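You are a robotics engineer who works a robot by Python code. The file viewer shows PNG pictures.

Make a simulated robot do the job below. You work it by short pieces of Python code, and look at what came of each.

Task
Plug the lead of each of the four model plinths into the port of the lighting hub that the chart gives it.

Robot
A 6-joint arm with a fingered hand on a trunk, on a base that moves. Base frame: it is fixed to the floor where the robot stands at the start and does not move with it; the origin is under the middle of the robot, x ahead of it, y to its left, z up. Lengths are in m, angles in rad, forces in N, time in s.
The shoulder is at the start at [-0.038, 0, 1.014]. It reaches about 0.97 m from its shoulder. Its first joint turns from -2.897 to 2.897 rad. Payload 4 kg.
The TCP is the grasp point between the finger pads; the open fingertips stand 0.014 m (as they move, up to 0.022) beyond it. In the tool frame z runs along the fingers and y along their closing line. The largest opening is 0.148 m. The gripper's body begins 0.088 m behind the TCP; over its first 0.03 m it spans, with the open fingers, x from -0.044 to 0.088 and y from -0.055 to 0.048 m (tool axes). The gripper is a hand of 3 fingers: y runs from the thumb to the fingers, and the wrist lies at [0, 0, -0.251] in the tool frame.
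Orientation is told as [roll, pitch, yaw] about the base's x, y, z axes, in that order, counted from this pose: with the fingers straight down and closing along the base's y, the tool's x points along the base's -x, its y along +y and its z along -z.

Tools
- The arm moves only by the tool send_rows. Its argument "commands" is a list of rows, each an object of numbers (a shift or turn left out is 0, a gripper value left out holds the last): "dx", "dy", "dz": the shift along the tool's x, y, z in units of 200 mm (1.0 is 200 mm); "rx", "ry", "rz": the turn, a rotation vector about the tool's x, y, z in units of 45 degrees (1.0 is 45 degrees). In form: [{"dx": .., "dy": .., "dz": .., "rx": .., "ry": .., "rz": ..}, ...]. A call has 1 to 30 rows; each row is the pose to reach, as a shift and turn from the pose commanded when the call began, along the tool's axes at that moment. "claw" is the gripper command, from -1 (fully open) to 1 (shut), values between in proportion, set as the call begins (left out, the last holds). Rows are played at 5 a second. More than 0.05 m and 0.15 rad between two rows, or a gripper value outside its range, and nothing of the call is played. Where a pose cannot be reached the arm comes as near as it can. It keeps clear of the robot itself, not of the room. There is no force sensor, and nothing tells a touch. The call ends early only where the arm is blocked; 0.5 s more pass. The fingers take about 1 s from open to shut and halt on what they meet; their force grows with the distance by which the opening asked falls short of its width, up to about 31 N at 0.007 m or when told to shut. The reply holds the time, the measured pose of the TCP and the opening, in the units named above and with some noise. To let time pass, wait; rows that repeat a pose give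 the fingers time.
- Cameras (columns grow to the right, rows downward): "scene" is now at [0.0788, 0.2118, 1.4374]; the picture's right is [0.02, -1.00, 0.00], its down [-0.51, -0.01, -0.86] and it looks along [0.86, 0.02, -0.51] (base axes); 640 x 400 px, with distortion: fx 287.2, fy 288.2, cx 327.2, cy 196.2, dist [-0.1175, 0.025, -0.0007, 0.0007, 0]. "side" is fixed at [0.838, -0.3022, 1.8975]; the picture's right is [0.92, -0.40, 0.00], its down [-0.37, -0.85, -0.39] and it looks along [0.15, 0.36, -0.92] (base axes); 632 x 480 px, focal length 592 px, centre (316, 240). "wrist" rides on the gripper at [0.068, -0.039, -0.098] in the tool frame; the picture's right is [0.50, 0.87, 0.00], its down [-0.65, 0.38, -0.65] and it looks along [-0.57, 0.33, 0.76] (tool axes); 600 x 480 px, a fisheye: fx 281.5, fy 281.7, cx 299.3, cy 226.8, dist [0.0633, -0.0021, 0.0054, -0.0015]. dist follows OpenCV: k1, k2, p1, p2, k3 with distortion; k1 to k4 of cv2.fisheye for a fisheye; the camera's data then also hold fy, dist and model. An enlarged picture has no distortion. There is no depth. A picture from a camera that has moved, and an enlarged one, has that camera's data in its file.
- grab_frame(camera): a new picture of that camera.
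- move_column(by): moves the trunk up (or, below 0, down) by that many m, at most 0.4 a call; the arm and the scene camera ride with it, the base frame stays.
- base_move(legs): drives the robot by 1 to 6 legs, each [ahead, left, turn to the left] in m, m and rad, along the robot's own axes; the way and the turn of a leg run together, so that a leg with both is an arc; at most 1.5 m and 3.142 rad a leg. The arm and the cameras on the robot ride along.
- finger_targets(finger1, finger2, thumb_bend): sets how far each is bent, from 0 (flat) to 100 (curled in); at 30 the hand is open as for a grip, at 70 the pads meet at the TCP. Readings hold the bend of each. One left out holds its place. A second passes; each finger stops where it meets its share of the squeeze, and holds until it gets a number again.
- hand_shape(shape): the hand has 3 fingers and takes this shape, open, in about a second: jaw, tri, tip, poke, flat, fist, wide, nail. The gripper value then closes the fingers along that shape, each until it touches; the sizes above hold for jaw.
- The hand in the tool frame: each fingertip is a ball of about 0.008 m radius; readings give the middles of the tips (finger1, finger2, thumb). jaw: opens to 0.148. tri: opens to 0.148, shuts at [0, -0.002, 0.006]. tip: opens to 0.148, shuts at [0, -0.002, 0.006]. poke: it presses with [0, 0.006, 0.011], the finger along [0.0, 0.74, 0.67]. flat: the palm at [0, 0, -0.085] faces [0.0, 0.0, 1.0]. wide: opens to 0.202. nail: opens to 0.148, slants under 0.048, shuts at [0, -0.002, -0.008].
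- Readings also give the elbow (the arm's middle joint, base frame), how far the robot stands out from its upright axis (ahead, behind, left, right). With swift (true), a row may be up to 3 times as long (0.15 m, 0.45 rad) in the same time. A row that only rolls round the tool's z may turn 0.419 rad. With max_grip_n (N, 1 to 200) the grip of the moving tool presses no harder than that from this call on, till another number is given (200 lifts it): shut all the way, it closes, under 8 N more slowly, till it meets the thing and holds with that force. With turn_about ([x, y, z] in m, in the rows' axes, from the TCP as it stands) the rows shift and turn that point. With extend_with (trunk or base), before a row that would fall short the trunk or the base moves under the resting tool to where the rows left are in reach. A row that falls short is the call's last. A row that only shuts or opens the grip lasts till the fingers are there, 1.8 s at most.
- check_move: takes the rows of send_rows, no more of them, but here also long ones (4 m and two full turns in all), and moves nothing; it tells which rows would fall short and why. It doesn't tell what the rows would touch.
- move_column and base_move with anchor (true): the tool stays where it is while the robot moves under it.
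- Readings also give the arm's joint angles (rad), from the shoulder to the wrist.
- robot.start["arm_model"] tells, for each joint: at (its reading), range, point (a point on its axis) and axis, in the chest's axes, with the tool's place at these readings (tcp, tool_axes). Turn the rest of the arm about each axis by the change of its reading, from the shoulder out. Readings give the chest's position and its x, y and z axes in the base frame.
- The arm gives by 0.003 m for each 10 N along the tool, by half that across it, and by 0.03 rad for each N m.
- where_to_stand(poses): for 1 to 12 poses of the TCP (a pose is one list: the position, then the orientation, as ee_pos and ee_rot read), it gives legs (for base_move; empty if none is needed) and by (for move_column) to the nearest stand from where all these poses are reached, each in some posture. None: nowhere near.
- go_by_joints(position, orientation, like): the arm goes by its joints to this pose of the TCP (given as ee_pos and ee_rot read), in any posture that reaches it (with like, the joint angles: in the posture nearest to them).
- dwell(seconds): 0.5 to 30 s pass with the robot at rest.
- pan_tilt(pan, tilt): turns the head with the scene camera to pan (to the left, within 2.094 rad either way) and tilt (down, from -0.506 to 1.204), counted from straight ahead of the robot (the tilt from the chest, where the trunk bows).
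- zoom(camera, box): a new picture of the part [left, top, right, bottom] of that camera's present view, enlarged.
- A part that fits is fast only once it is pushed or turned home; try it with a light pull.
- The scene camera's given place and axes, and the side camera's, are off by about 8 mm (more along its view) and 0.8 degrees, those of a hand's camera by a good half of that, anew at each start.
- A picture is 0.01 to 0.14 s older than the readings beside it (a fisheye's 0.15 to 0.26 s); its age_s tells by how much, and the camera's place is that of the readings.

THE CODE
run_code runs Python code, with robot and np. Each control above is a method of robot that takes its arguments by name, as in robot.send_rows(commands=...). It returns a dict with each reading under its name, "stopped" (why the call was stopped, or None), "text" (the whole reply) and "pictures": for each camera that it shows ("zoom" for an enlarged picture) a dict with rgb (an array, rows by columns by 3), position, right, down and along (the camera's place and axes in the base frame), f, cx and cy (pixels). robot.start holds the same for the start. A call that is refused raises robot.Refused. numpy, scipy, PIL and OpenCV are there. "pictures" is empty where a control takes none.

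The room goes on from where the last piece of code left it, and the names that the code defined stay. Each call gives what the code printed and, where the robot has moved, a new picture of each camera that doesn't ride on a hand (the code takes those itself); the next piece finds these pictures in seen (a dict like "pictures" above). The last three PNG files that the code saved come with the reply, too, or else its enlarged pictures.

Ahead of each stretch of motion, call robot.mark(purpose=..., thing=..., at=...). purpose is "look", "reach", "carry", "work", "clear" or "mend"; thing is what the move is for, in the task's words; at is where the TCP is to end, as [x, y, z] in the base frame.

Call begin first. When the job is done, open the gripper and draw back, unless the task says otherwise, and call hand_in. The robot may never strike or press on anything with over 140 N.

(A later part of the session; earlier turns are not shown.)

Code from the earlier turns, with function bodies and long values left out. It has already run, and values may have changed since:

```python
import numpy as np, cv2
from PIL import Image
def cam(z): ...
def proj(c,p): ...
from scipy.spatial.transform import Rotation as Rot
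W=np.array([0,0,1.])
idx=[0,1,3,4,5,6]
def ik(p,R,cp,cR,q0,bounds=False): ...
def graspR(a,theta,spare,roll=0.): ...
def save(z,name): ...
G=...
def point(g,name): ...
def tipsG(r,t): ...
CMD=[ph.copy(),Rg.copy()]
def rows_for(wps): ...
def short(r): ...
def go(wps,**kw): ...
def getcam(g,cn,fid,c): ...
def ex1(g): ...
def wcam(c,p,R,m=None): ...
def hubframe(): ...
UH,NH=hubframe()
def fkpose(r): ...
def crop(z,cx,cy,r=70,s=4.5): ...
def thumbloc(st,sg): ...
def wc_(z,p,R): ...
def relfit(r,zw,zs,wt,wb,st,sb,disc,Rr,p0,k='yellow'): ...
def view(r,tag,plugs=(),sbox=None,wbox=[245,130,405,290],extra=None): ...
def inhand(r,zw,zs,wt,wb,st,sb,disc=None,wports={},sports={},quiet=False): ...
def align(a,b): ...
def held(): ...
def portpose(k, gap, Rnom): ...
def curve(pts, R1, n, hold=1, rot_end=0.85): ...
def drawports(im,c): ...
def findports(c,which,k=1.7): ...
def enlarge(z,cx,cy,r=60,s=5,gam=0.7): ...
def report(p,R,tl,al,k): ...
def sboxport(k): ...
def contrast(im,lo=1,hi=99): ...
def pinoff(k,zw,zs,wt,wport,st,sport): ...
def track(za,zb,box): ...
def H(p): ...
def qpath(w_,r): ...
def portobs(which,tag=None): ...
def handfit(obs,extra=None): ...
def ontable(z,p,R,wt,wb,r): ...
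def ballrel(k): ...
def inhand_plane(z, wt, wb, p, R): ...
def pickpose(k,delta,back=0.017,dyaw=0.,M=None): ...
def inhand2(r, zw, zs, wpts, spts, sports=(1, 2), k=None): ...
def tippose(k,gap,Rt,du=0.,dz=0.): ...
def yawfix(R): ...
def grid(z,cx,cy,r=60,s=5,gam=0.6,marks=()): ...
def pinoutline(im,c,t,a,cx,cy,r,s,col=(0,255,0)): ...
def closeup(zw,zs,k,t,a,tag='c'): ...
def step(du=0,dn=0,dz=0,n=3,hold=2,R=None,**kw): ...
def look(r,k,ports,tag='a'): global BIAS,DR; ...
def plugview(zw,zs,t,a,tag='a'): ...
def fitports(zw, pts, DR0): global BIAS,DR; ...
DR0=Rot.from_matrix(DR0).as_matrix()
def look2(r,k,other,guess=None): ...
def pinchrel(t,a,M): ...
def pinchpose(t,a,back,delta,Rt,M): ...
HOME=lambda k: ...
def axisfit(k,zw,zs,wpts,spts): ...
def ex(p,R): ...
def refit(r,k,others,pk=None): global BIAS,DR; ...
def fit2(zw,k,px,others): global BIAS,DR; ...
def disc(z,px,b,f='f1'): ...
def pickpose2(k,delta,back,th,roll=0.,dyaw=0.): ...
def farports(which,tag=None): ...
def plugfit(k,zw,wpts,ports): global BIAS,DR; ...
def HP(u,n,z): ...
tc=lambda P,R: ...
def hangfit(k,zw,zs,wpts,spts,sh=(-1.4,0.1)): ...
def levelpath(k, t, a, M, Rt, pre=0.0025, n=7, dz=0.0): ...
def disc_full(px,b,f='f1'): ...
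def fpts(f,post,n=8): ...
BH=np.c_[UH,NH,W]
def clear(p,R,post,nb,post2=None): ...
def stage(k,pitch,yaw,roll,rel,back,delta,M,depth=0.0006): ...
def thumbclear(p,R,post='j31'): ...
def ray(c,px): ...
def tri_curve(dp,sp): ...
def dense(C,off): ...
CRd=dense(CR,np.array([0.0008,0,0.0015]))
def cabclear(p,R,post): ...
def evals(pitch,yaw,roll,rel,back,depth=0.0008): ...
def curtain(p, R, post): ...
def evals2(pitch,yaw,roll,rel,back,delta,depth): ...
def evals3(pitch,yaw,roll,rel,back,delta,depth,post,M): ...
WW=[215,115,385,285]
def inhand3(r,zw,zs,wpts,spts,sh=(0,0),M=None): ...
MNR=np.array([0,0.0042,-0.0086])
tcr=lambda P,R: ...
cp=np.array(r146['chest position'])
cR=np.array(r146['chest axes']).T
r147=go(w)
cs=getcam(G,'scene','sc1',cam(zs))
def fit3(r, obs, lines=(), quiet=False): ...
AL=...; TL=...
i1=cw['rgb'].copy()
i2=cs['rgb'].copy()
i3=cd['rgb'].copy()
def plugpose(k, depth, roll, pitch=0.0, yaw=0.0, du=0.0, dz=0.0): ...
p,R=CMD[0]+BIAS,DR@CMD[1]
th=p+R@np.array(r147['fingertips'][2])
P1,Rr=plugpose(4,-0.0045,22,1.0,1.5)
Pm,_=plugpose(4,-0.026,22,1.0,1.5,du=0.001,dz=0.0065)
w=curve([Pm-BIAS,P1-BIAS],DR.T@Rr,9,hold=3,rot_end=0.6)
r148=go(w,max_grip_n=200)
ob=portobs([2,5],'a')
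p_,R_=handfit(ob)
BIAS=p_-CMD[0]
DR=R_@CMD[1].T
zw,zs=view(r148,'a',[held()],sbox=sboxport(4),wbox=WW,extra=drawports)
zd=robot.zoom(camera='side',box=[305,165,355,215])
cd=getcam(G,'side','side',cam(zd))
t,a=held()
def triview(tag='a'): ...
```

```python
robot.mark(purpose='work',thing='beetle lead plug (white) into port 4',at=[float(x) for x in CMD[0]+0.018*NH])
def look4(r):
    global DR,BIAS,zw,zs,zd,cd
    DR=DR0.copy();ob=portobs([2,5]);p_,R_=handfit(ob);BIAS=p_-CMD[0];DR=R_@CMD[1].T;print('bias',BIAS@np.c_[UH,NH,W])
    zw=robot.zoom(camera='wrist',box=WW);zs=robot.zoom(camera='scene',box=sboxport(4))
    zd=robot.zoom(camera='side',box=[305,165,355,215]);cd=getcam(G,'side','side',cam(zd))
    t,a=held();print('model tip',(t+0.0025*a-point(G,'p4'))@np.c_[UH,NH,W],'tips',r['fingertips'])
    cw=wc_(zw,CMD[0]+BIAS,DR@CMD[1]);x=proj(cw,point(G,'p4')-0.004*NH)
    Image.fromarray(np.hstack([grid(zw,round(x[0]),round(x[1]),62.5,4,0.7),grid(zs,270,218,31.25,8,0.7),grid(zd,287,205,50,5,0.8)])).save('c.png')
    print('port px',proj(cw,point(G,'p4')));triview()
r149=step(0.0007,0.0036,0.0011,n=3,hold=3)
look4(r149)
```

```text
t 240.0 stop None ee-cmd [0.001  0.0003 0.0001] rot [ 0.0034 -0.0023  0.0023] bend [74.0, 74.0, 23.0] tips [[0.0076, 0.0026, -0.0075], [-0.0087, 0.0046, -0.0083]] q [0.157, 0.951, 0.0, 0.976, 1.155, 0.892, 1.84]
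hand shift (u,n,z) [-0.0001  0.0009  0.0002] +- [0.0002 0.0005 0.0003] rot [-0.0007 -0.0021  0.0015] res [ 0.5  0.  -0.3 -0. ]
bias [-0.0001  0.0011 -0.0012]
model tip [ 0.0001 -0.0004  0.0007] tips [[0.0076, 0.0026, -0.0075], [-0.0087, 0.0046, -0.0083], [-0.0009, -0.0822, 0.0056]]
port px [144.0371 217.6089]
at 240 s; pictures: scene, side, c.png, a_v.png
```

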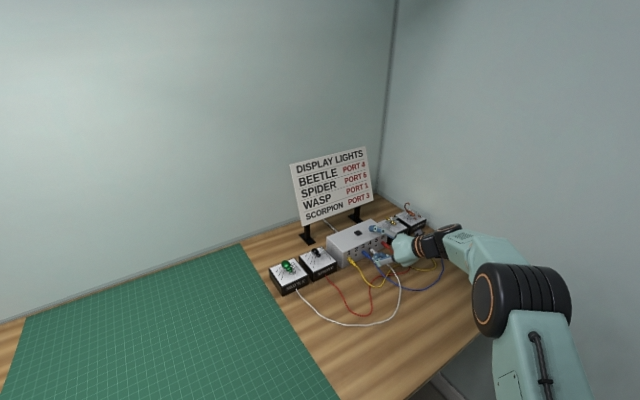

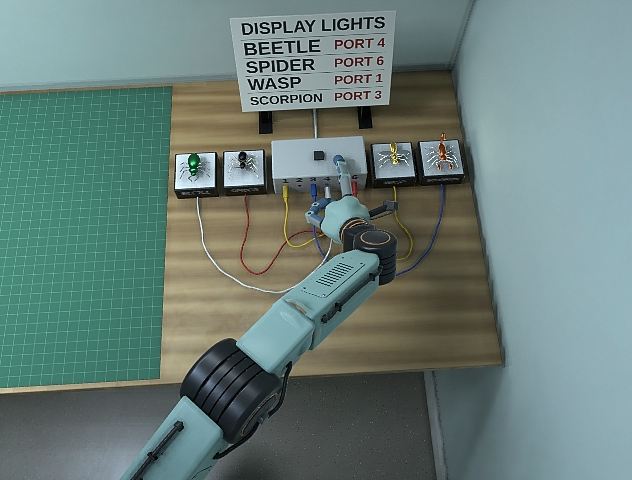

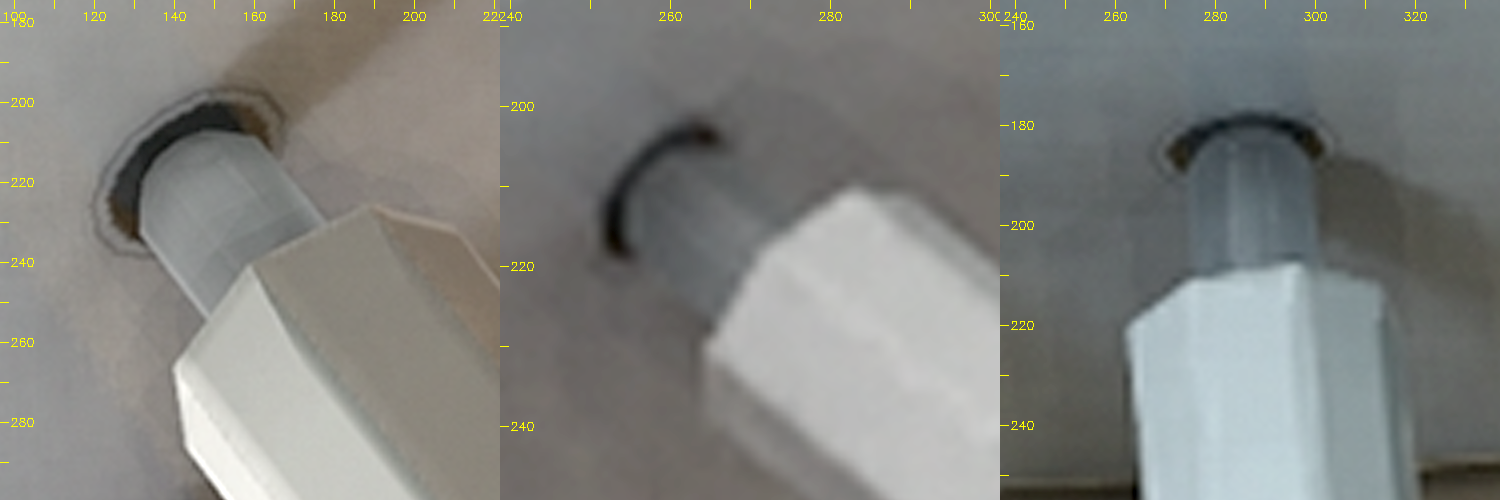

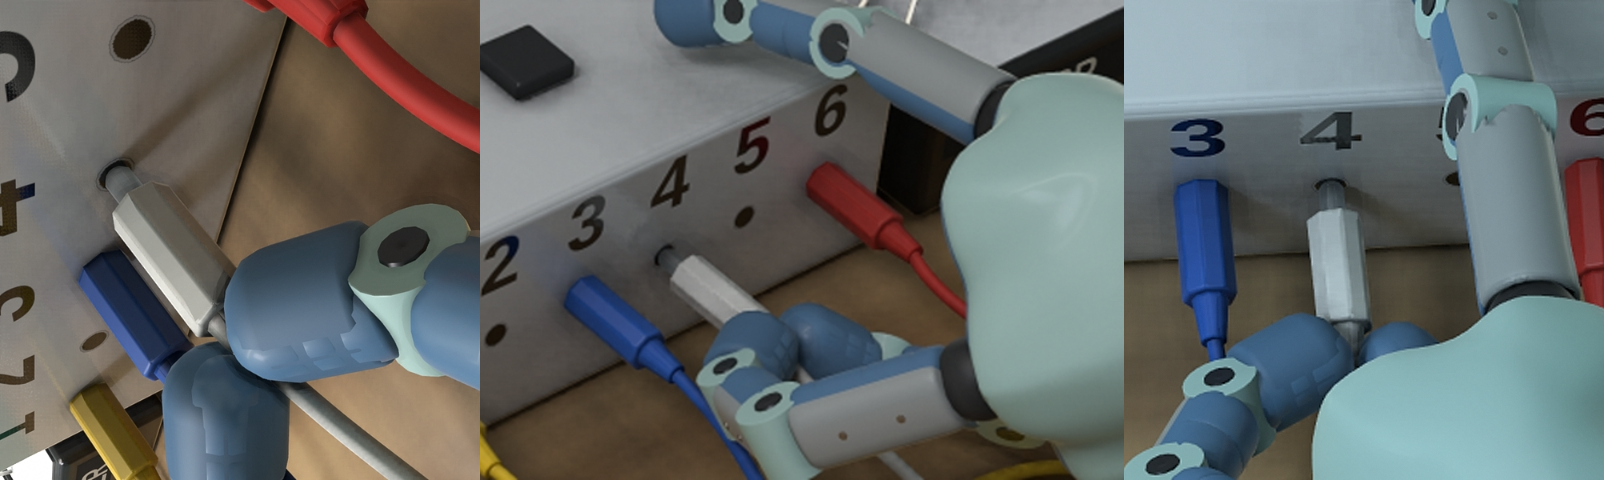

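```python
r150=step(-0.0001,0.0045,0.0001,n=4,hold=3)
look4(r150)
```

```text
t 241.5 stop None ee-cmd [-0.0006 -0.0007 -0.0001] rot [ 0.0038  0.0017 -0.0004] bend [74.0, 74.0, 23.0] tips [[0.0074, 0.0044, -0.0088], [-0.0087, 0.0046, -0.0083]] q [0.152, 0.96, 0.0, 0.96, 1.15, 0.892, 1.852]
hand shift (u,n,z) [-0.0002 -0.0017 -0.0006] +- [0.0002 0.0005 0.0003] rot [-0.0005 -0.0013  0.0012] res [ 0.3  0.1 -0.2 -0. ]
bias [-0.0003 -0.0005 -0.0019]
model tip [-0.0002  0.0024  0.0002] tips [[0.0074, 0.0044, -0.0088], [-0.0087, 0.0046, -0.0083], [-0.0009, -0.0822, 0.0056]]
port px [151.4421 230.8099]
at 242 s; pictures: scene, side, c.png, a_v.png
```

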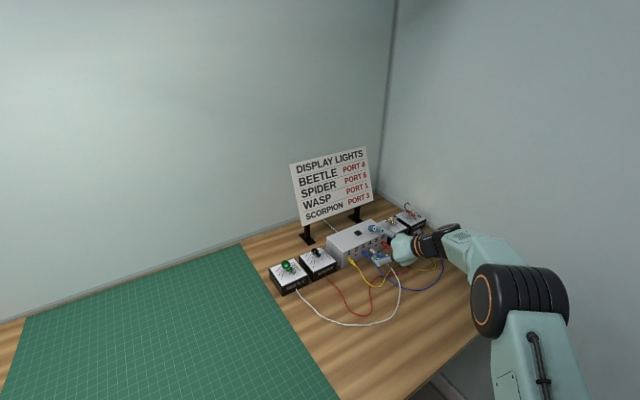

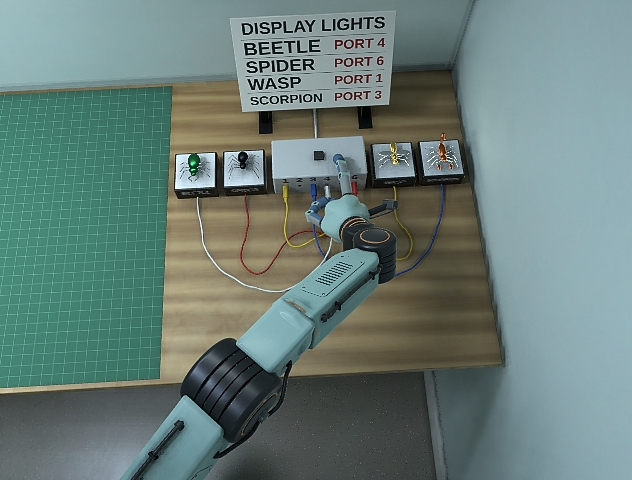

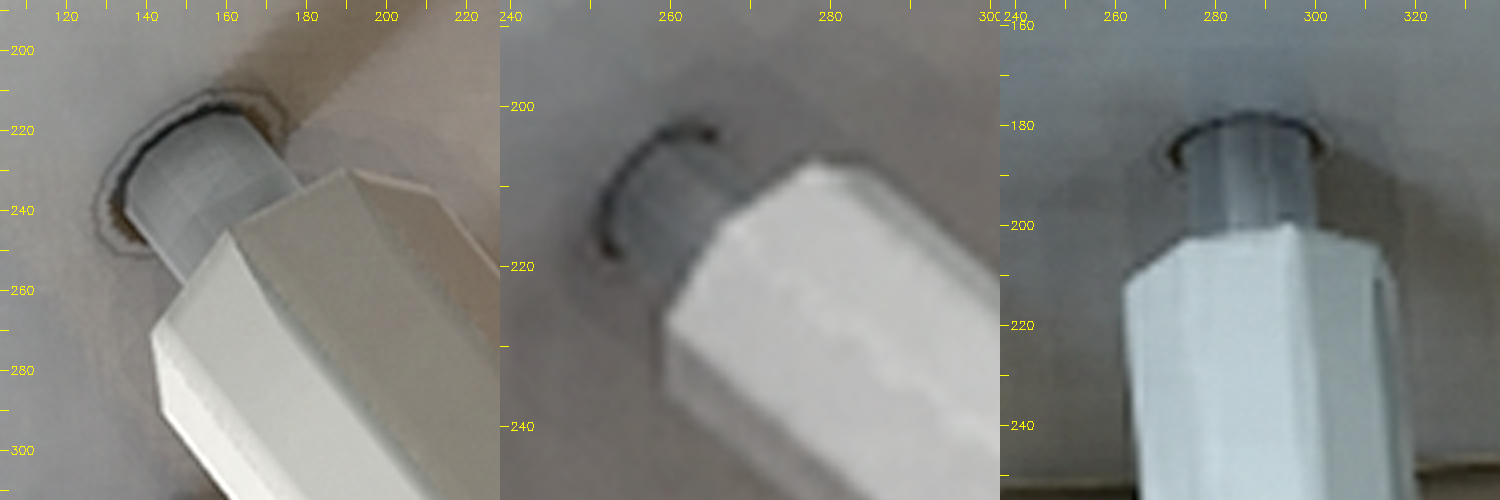

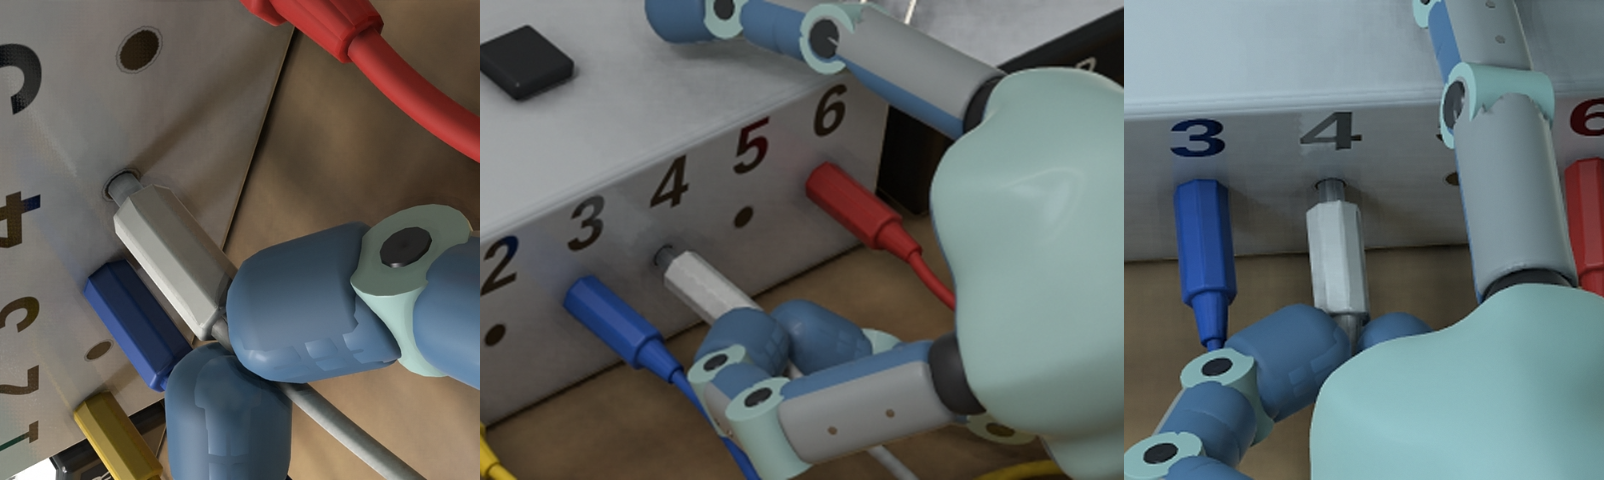

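```python
def pushroll(dn,roll,du=0.,dz=0.,n=5):
    p0,R0=CMD;c=point(G,'p4')-BIAS;out=[]
    for i in range(1,n+1):
        s=i/n;s=0.5*s+0.5*(3*s*s-2*s**3);Q=Rot.from_rotvec(NH*np.radians(roll)*s).as_matrix()
        out.append((c+Q@(p0-c)+s*(dn*NH+du*UH+dz*W),Q@R0))
    return out
w=pushroll(0.0055,5,0,0.0003)
for p,R in (tuple(CMD),w[-1],pushroll(0.011,5,0,0.0003)[-1]):
    P,Rr=p+BIAS,DR@R;c=clear(P,Rr,'nailr',[3,6]);cb=curtain(P,Rr,'nailr')
    print('top %.1f btn %.1f nb3 %.1f cb %.1f cr %.1f bench %.1f'%(*thumbclear(P,Rr,'j30'),1000*c['nb3'],1000*cb[0],1000*cb[1],1000*c['bench']),H(P+Rr@MNR))
r151=go(w+[w[-1]]*3)
look4(r151)
```

```text
top 7.6 btn 20.4 nb3 5.7 cb -1.3 cr 6.8 bench 10.3 [ 0.016  -0.0417  0.8338]
top 5.7 btn 23.1 nb3 2.7 cb 0.3 cr 6.1 bench 8.5 [ 0.0161 -0.0362  0.834 ]
top 5.7 btn 23.1 nb3 -0.6 cb -0.5 cr 4.4 bench 8.5 [ 0.0161 -0.0307  0.834 ]
t 243.2 stop None ee-cmd [ 0.0004 -0.0022 -0.0009] rot [-0.0009 -0.      0.0002] bend [74.0, 73.0, 23.0] tips [[0.0089, 0.0053, -0.0078], [-0.0094, 0.006, -0.0084]] q [0.162, 1.019, 0.0, 0.846, 1.129, 0.977, 1.963]
hand shift (u,n,z) [ 0.001  -0.0011  0.0006] +- [0.0003 0.0005 0.0003] rot [-0.0012 -0.0034  0.0028] res [ 0.8  0.1 -0.5 -0.1]
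bias [ 0.0008 -0.0017 -0.0013]
model tip [0.0008 0.0068 0.0011] tips [[0.0089, 0.0053, -0.0078], [-0.0094, 0.006, -0.0084], [-0.0009, -0.0822, 0.0056]]
port px [172.8786 254.3376]
at 243 s; pictures: scene, side, c.png, a_v.png
```

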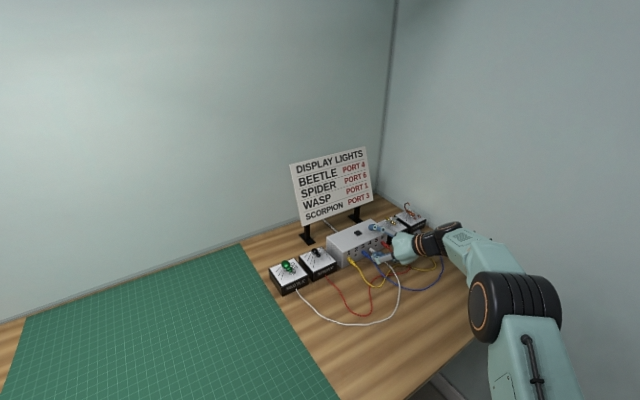

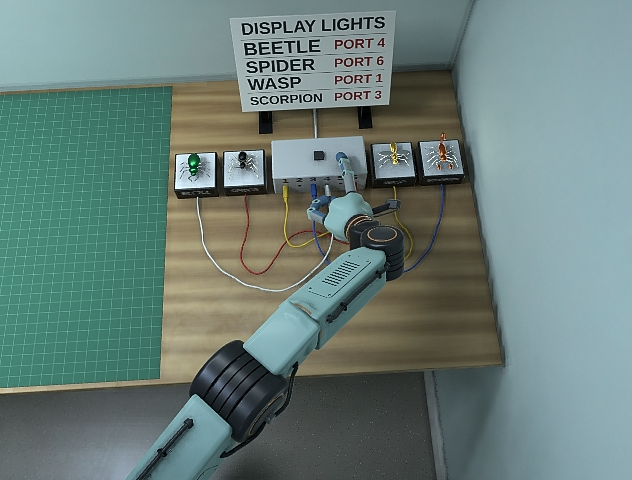

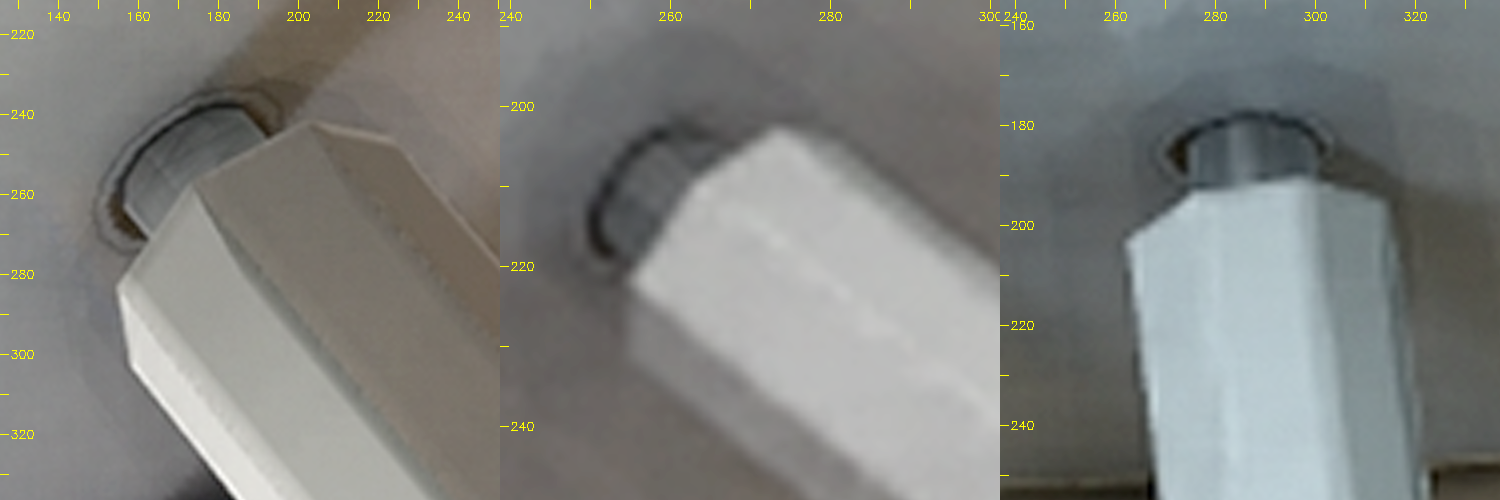

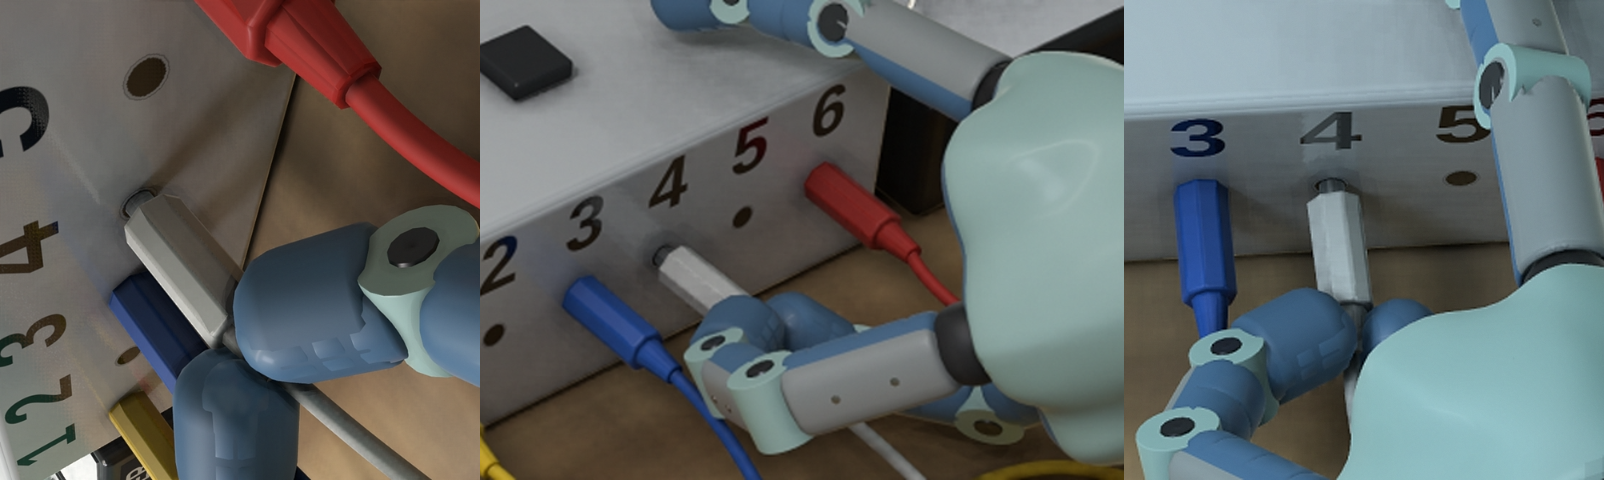

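```python
w=pushroll(0.0065,3,-0.0005,0.0005)
P,Rr=w[-1][0]+BIAS,DR@w[-1][1];c=clear(P,Rr,'nailr',[3,6]);print(thumbclear(P,Rr,'j30'),{k:round(1000*v,1) for k,v in c.items()})
r152=go(w+[w[-1]]*3)
look4(r152)
```

```text
(np.float64(5.4), np.float64(25.9)) {'bench': np.float64(7.7), 'nb3': np.float64(1.8), 'nb6': np.float64(21.5), 'top': np.float64(5.4), 'button': np.float64(25.9)}
t 244.9 stop None ee-cmd [-0.0003 -0.0048  0.0001] rot [-0.0028 -0.005  -0.0008] bend [74.0, 73.0, 23.0] tips [[0.0085, 0.0042, -0.0085], [-0.0101, 0.0059, -0.0089]] q [0.164, 1.065, 0.0, 0.763, 1.124, 1.025, 2.032]
hand shift (u,n,z) [ 0.0048 -0.0052  0.0035] +- [0.0004 0.0006 0.0003] rot [ 0.0105  0.0288 -0.0166] res [-6.7  0.6  4.  -0.3]
bias [ 0.0056 -0.0069  0.0023]
model tip [0.0058 0.0081 0.0051] tips [[0.0085, 0.0042, -0.0085], [-0.0101, 0.0059, -0.0089], [-0.0009, -0.0822, 0.0056]]
port px [203.2624 269.6134]
at 245 s; pictures: scene, side, c.png, a_v.png
```

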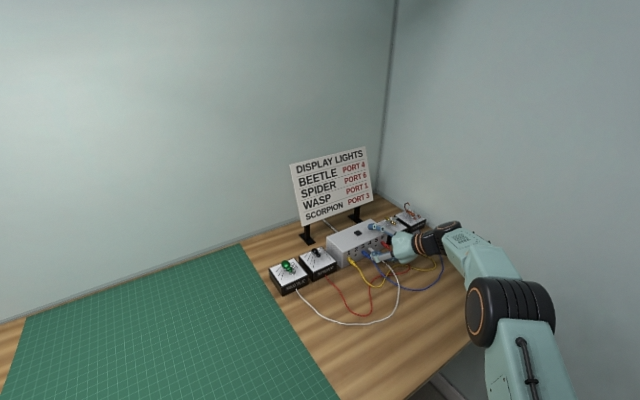

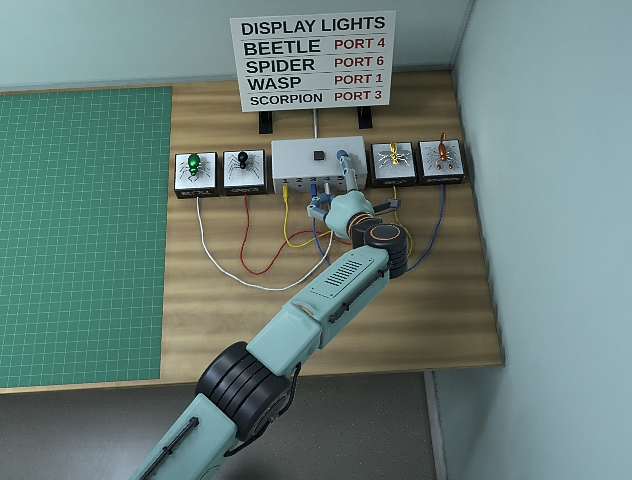

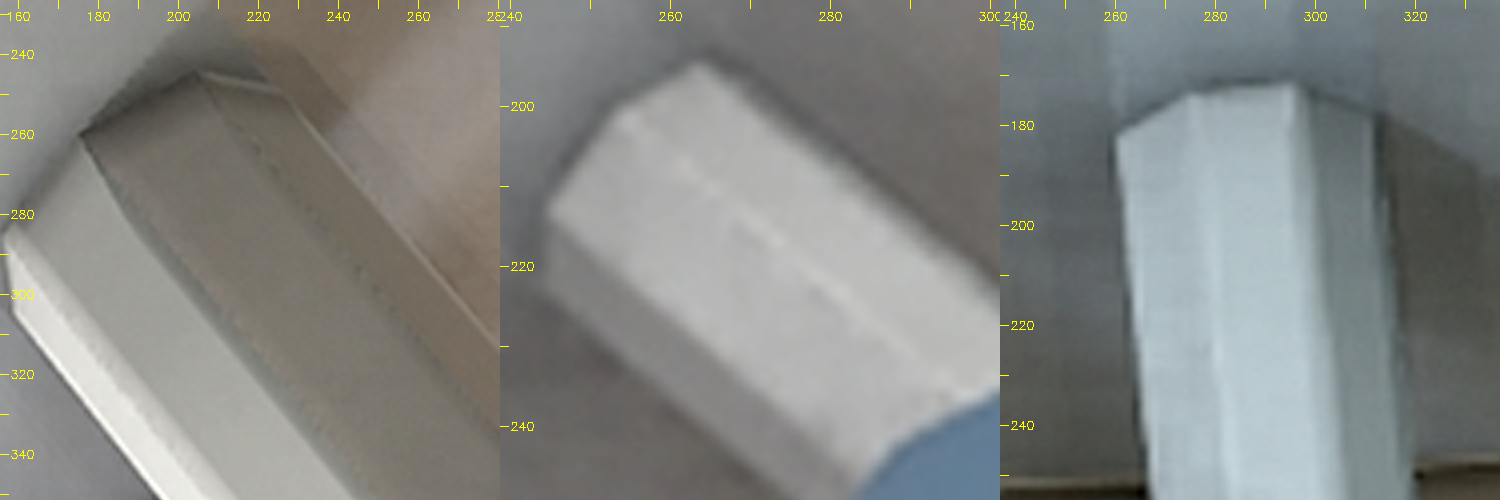

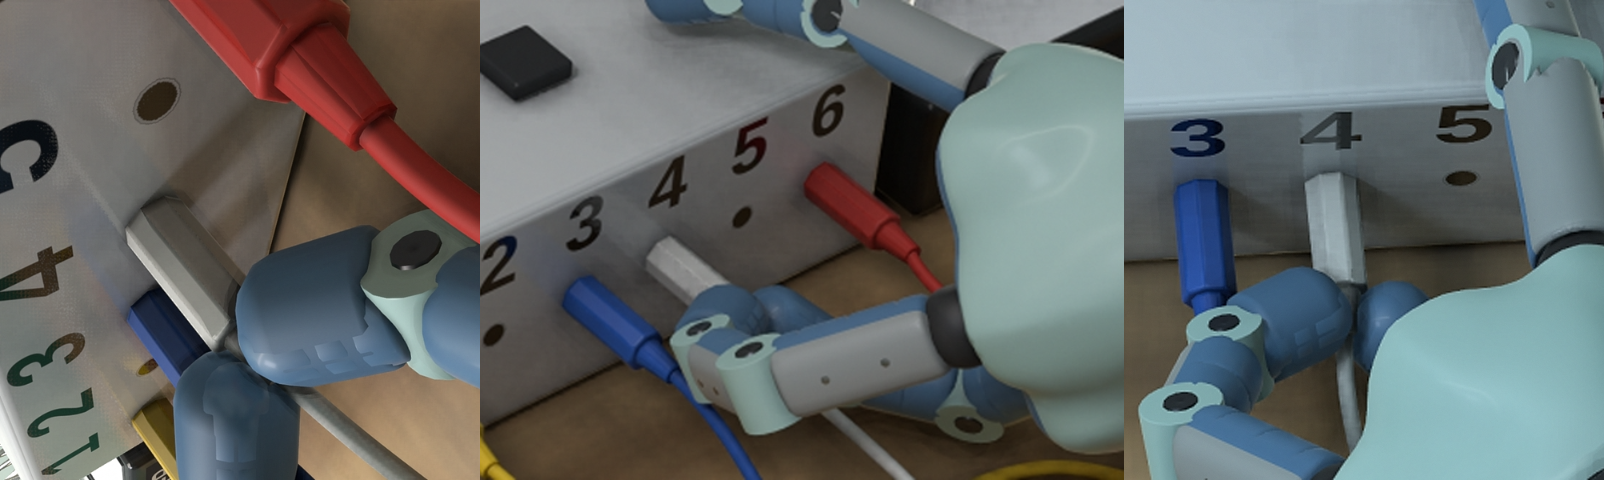

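```python
DR=DR0.copy();BIAS=np.c_[UH,NH,W]@np.array([0.0003,0.0008,-0.0015])
r153=step(0,-0.0095,-0.0005,n=4,hold=3,max_grip_n=20)
print(r153['fingertips'])
zw=robot.zoom(camera='wrist',box=WW);zs=robot.zoom(camera='scene',box=sboxport(4));zd=robot.zoom(camera='side',box=[305,165,355,215]);cd=getcam(G,'side','side',cam(zd))
Image.fromarray(np.hstack([grid(zs,270,218,31.25,8,0.7),grid(zd,287,205,50,5,0.8)])).save('c.png');triview()
```

```text
t 246.4 stop None ee-cmd [0.0005 0.0007 0.0006] rot [-0.001  -0.0025  0.0007] bend [74.0, 74.0, 23.0] tips [[0.008, 0.0038, -0.0081], [-0.01, 0.0041, -0.009]] q [0.169, 1.042, 0.0, 0.812, 1.14, 1.019, 2.002]
[[0.008, 0.0038, -0.0081], [-0.01, 0.0041, -0.009], [-0.0009, -0.0822, 0.0056]]
at 246 s; pictures: scene, side, c.png, a_v.png
```

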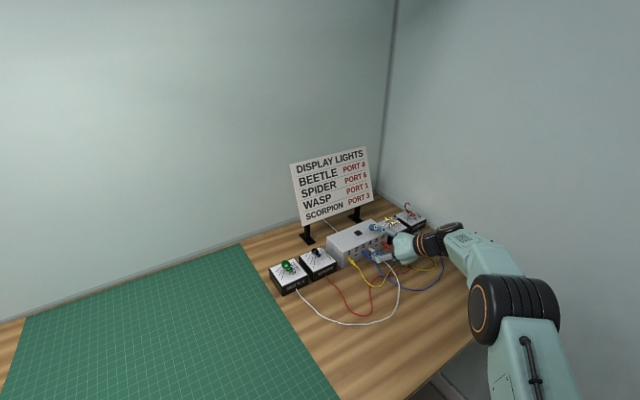

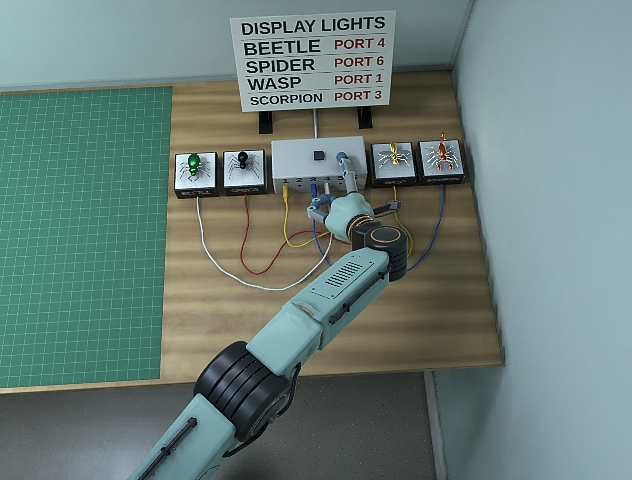

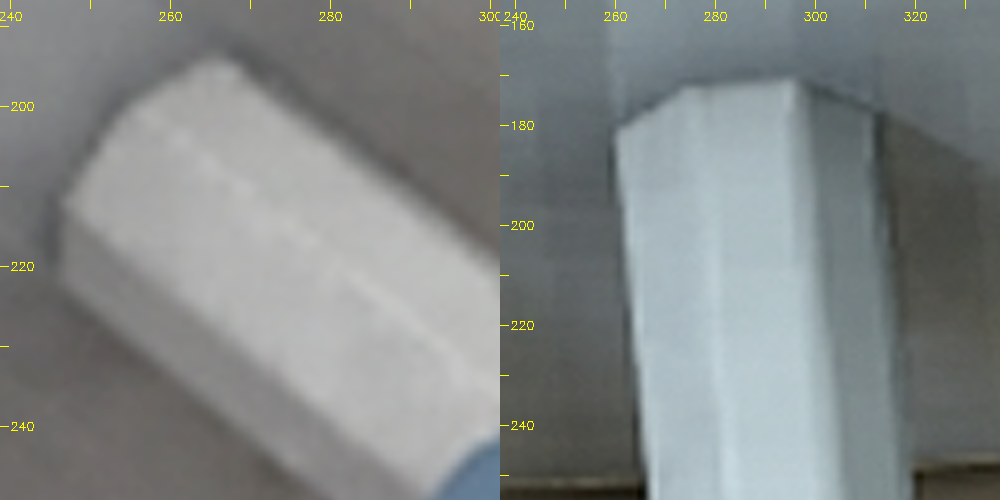

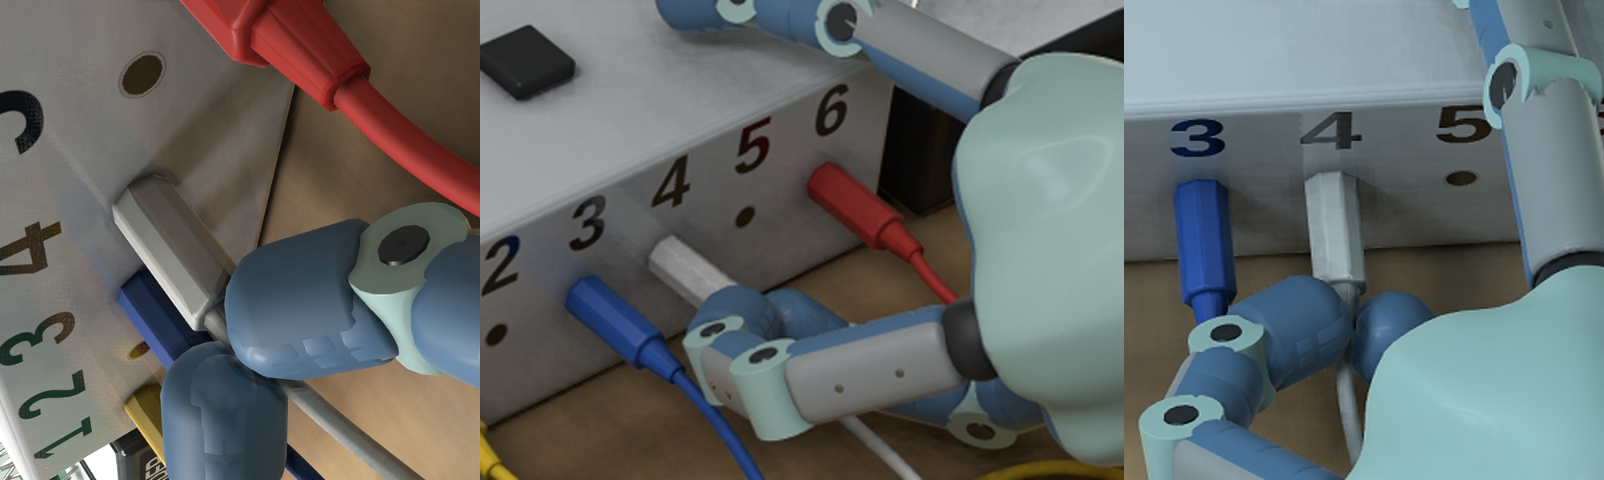

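```python
robot.mark(purpose='clear',thing='beetle lead plug',at=[float(x) for x in HP(0.03,-0.15,0.93)])
r154=robot.finger_targets(finger1=63);short(r154);print(r154['fingertips'])
zw=robot.zoom(camera='wrist',box=WW);zs=robot.zoom(camera='scene',box=sboxport(4));zd=robot.zoom(camera='side',box=[305,165,355,215]);cd=getcam(G,'side','side',cam(zd));triview()
```

```text
t 247.7 stop None ee-cmd [ 0.0004 -0.0004  0.0021] rot [ 0.0006 -0.0031 -0.0003] bend [64.0, 74.0, 31.0] tips [[0.0179, 0.0105, 0.0036], [-0.0081, 0.0042, -0.0084]] q [0.169, 1.04, 0.0, 0.813, 1.14, 1.019, 2.0]
[[0.0179, 0.0105, 0.0036], [-0.0081, 0.0042, -0.0084], [-0.0009, -0.0822, 0.0056]]
at 248 s; pictures: scene, side, a_v.png
```

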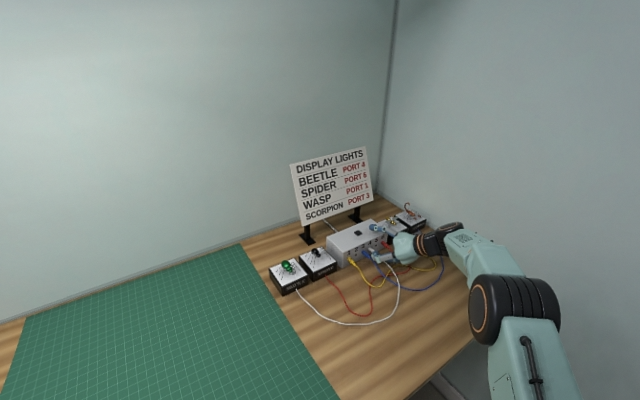

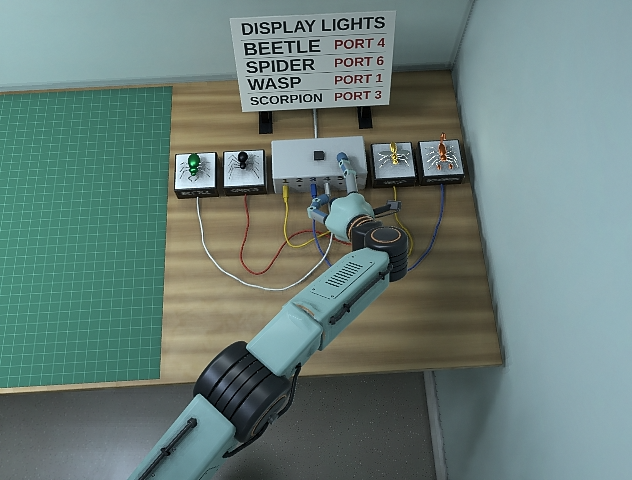

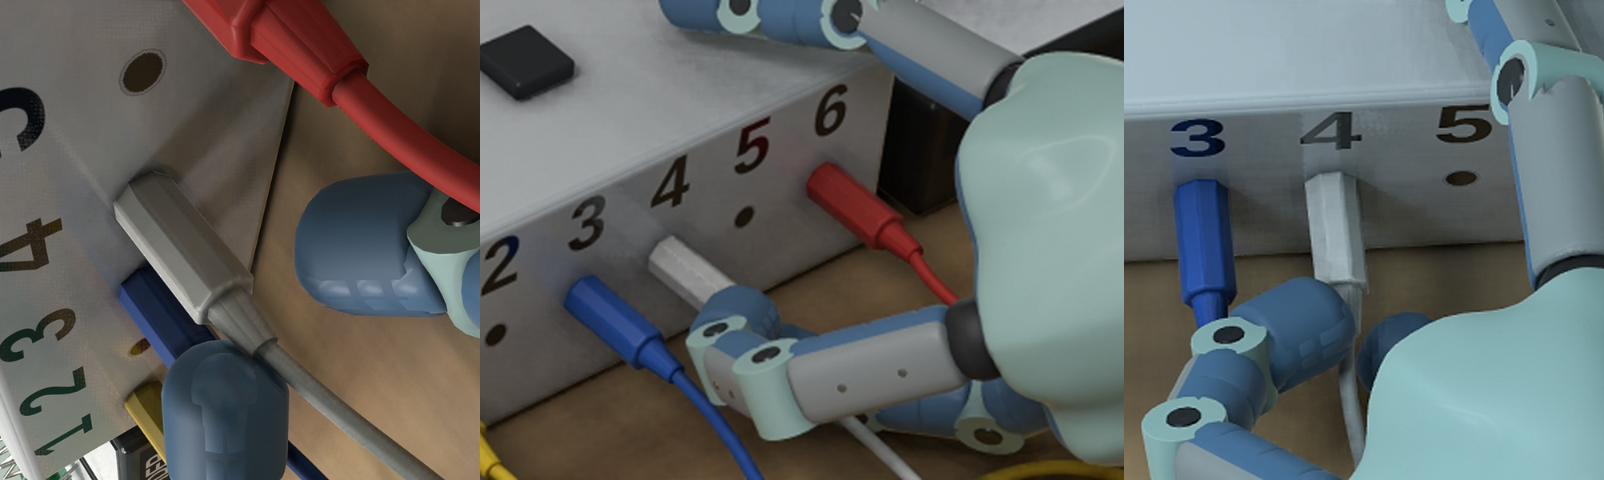

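```python
p0,R0=CMD[0]+BIAS,DR@CMD[1];c0=p0+R0@MNR
keys=[(0,(0,0,0),0),(0.14,(0.0035,-0.002,0.010),-5),(0.34,(0.006,-0.014,0.036),-18),(0.62,(0.004,-0.065,0.080),-30),(1,(-0.01,-0.17,0.135),-30)]
from scipy.interpolate import PchipInterpolator
ks=[k[0] for k in keys];fp=PchipInterpolator(ks,[k[1] for k in keys]);fr=PchipInterpolator(ks,[k[2] for k in keys]);fl=PchipInterpolator([0,0.3,1],[0,0,-18])
w=[];n=14
for i in range(1,n+1):
    s=i/n;s=0.45*s+0.55*(3*s*s-2*s**3)
    R=Rot.from_rotvec(UH*np.radians(fl(s))).as_matrix()@Rot.from_rotvec(NH*np.radians(fr(s))).as_matrix()@R0
    p=c0+np.c_[UH,NH,W]@fp(s)-R@MNR;w.append((p-BIAS,DR.T@R))
q=np.array(r154['joint angles'])
for p,R in [tuple(CMD)]+w:
    P,Rr=p+BIAS,DR@R;c=clear(P,Rr,'j64',[3,4,6],'nailr');q,e=ik(p,R,cp,cR,q)
    X,rr=fpts('f1','j64');X=(X@Rr.T+P-HP(0,0,0))@BH;d=X[:,None]-CRd[None];cr=(np.linalg.norm(d,axis=2)-rr[:,None]-0.0018).min()
    A=np.c_[np.full(30,0.014),np.linspace(0,-0.06,30),np.full(30,0.8328)];ra=np.where(A[:,1]>-0.026,0.0056,np.where(A[:,1]>-0.0365,0.0035,0.0018))
    c4=(np.linalg.norm(X[:,None]-A[None],axis=2)-rr[:,None]-ra[None]).min()
    print(np.round(H(P+Rr@MNR),3),'lean %.0f'%np.degrees(np.arccos(-Rr[2,2])),{k:round(1000*float(v),1) for k,v in c.items() if k!='nb4'},'f1-red %.1f f1-white %.1f'%(1000*cr,1000*c4),np.round(q[idx],2))
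print(robot.check_move(commands=rows_for(w))['text'][:100])
```

```text
[ 0.016 -0.038  0.834] lean 55 {'bench': 1.1, 'nb3': 4.9, 'nb6': 26.9, 'top': 4.5, 'button': 25.8} f1-red 8.5 f1-white 8.1 [0.17 1.04 0.82 1.15 1.02 1.99]
[ 0.017 -0.038  0.836] lean 55 {'bench': 3.7, 'nb3': 6.6, 'nb6': 24.7, 'top': 7.3, 'button': 26.7} f1-red 7.3 f1-white 7.0 [0.17 1.03 0.83 1.14 1.   1.98]
[ 0.019 -0.039  0.84 ] lean 54 {'bench': 8.4, 'nb3': 9.6, 'nb6': 21.6, 'top': 12.0, 'button': 28.0} f1-red 5.4 f1-white 5.6 [0.17 1.01 0.86 1.13 0.98 1.96]
[ 0.02  -0.04   0.846] lean 53 {'bench': 15.6, 'nb3': 14.3, 'nb6': 18.4, 'top': 19.2, 'button': 30.3} f1-red 6.0 f1-white 4.9 [0.16 0.97 0.91 1.13 0.94 1.92]
[ 0.021 -0.044  0.856] lean 51 {'bench': 27.1, 'nb3': 22.0, 'nb6': 16.9, 'top': 30.3, 'button': 35.6} f1-red 11.2 f1-white 7.7 [0.15 0.91 1.   1.12 0.86 1.84]
[ 0.022 -0.05   0.867] lean 50 {'bench': 41.8, 'nb3': 32.9, 'nb6': 23.5, 'top': 43.7, 'button': 45.3} f1-red 19.3 f1-white 17.1 [0.14 0.83 1.1  1.12 0.78 1.75]
[ 0.022 -0.06   0.881] lean 48 {'bench': 56.9, 'nb3': 47.3, 'nb6': 37.6, 'top': 57.0, 'button': 58.4} f1-red 33.4 f1-white 29.2 [0.14 0.76 1.19 1.11 0.71 1.69]
[ 0.021 -0.077  0.895] lean 47 {'bench': 72.6, 'nb3': 67.0, 'nb6': 56.3, 'top': 70.9, 'button': 75.8} f1-red 52.9 f1-white 44.0 [0.13 0.68 1.29 1.09 0.64 1.63]
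[ 0.021 -0.096  0.91 ] lean 45 {'bench': 87.8, 'nb3': 86.5, 'nb6': 78.3, 'top': 86.3, 'button': 95.2} f1-red 72.2 f1-white 63.3 [0.14 0.61 1.37 1.04 0.61 1.63]
[ 0.019 -0.116  0.923] lean 42 {'bench': 101.0, 'nb3': 106.5, 'nb6': 100.8, 'top': 102.0, 'button': 114.0} f1-red 90.5 f1-white 83.7 [0.15 0.55 1.41 0.96 0.63 1.69]
[ 0.017 -0.137  0.935] lean 40 {'bench': 113.0, 'nb3': 127.7, 'nb6': 124.3, 'top': 118.3, 'button': 132.9} f1-red 105.9 f1-white 105.4 [0.16 0.5  1.44 0.87 0.66 1.77]
[ 0.014 -0.158  0.946] lean 37 {'bench': 123.9, 'nb3': 149.0, 'nb6': 147.7, 'top': 134.6, 'button': 151.4} f1-red 122.3 f1-white 127.1 [0.18 0.46 1.47 0.78 0.69 1.83]
[ 0.011 -0.178  0.956] lean 34 {'bench': 133.2, 'nb3': 169.2, 'nb6': 169.4, 'top': 150.1, 'button': 168.5} f1-red 138.1 f1-white 147.7 [0.19 0.41 1.5  0.71 0.72 1.89]
[ 0.008 -0.195  0.964] lean 32 {'bench': 140.7, 'nb3': 186.8, 'nb6': 188.2, 'top': 163.6, 'button': 183.4} f1-red 152.6 f1-white 165.6 [0.2  0.38 1.52 0.65 0.75 1.93]
[ 0.006 -0.208  0.969] lean 30 {'bench': 146.2, 'nb3': 200.3, 'nb6': 202.4, 'top': 174.1, 'button': 194.8} f1-red 164.2 f1-white 179.3 [0.21 0.35 1.53 0.6  0.77 1.96]
every row is in reach
fingertips at the last pose, as now bent (base frame): [[1.022, 0.009, 0.958],
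at 248 s; pictures: scene, side
```

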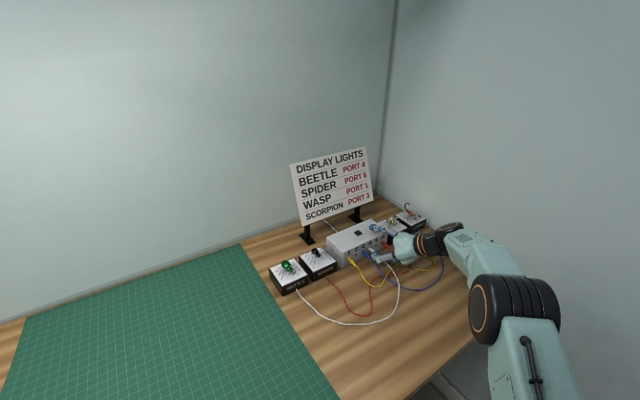

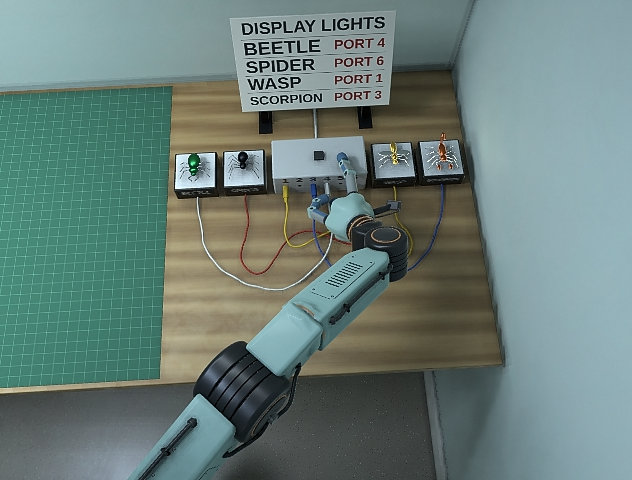

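```python
robot.mark(purpose='clear',thing='beetle lead plug',at=[float(x) for x in w[-1][0]])
r155=go(w,max_grip_n=200)
r156=robot.hand_shape(shape='jaw');short(r156)
zs=robot.zoom(camera='scene',box=[338,228,402,268]);save(zs,'s.png')
zd=robot.zoom(camera='side',box=[272,160,372,220]);save(zd,'d.png')
ze=robot.zoom(camera='side',box=[165,10,485,300]);save(ze,'e.png')
```

```text
t 250.9 stop None ee-cmd [ 0.0002 -0.0008  0.0007] rot [-0.4796  0.0122  2.5823] bend [63.0, 74.0, 31.0] tips [[0.0176, 0.0116, 0.0055], [-0.0081, 0.0042, -0.0084]] q [0.208, 0.351, 0.0, 1.534, 0.607, 0.771, 1.958]
t 251.8 stop None ee-cmd [ 0.0004 -0.0004  0.0004] rot [-0.4794  0.0148  2.5827] bend [31.0, 32.0, 31.0] tips [[0.0691, 0.0395, 0.0066], [-0.069, 0.0384, 0.0076]] q [0.208, 0.353, 0.0, 1.532, 0.604, 0.773, 1.96]
at 252 s; pictures: scene, side, s.png, d.png, e.png
```

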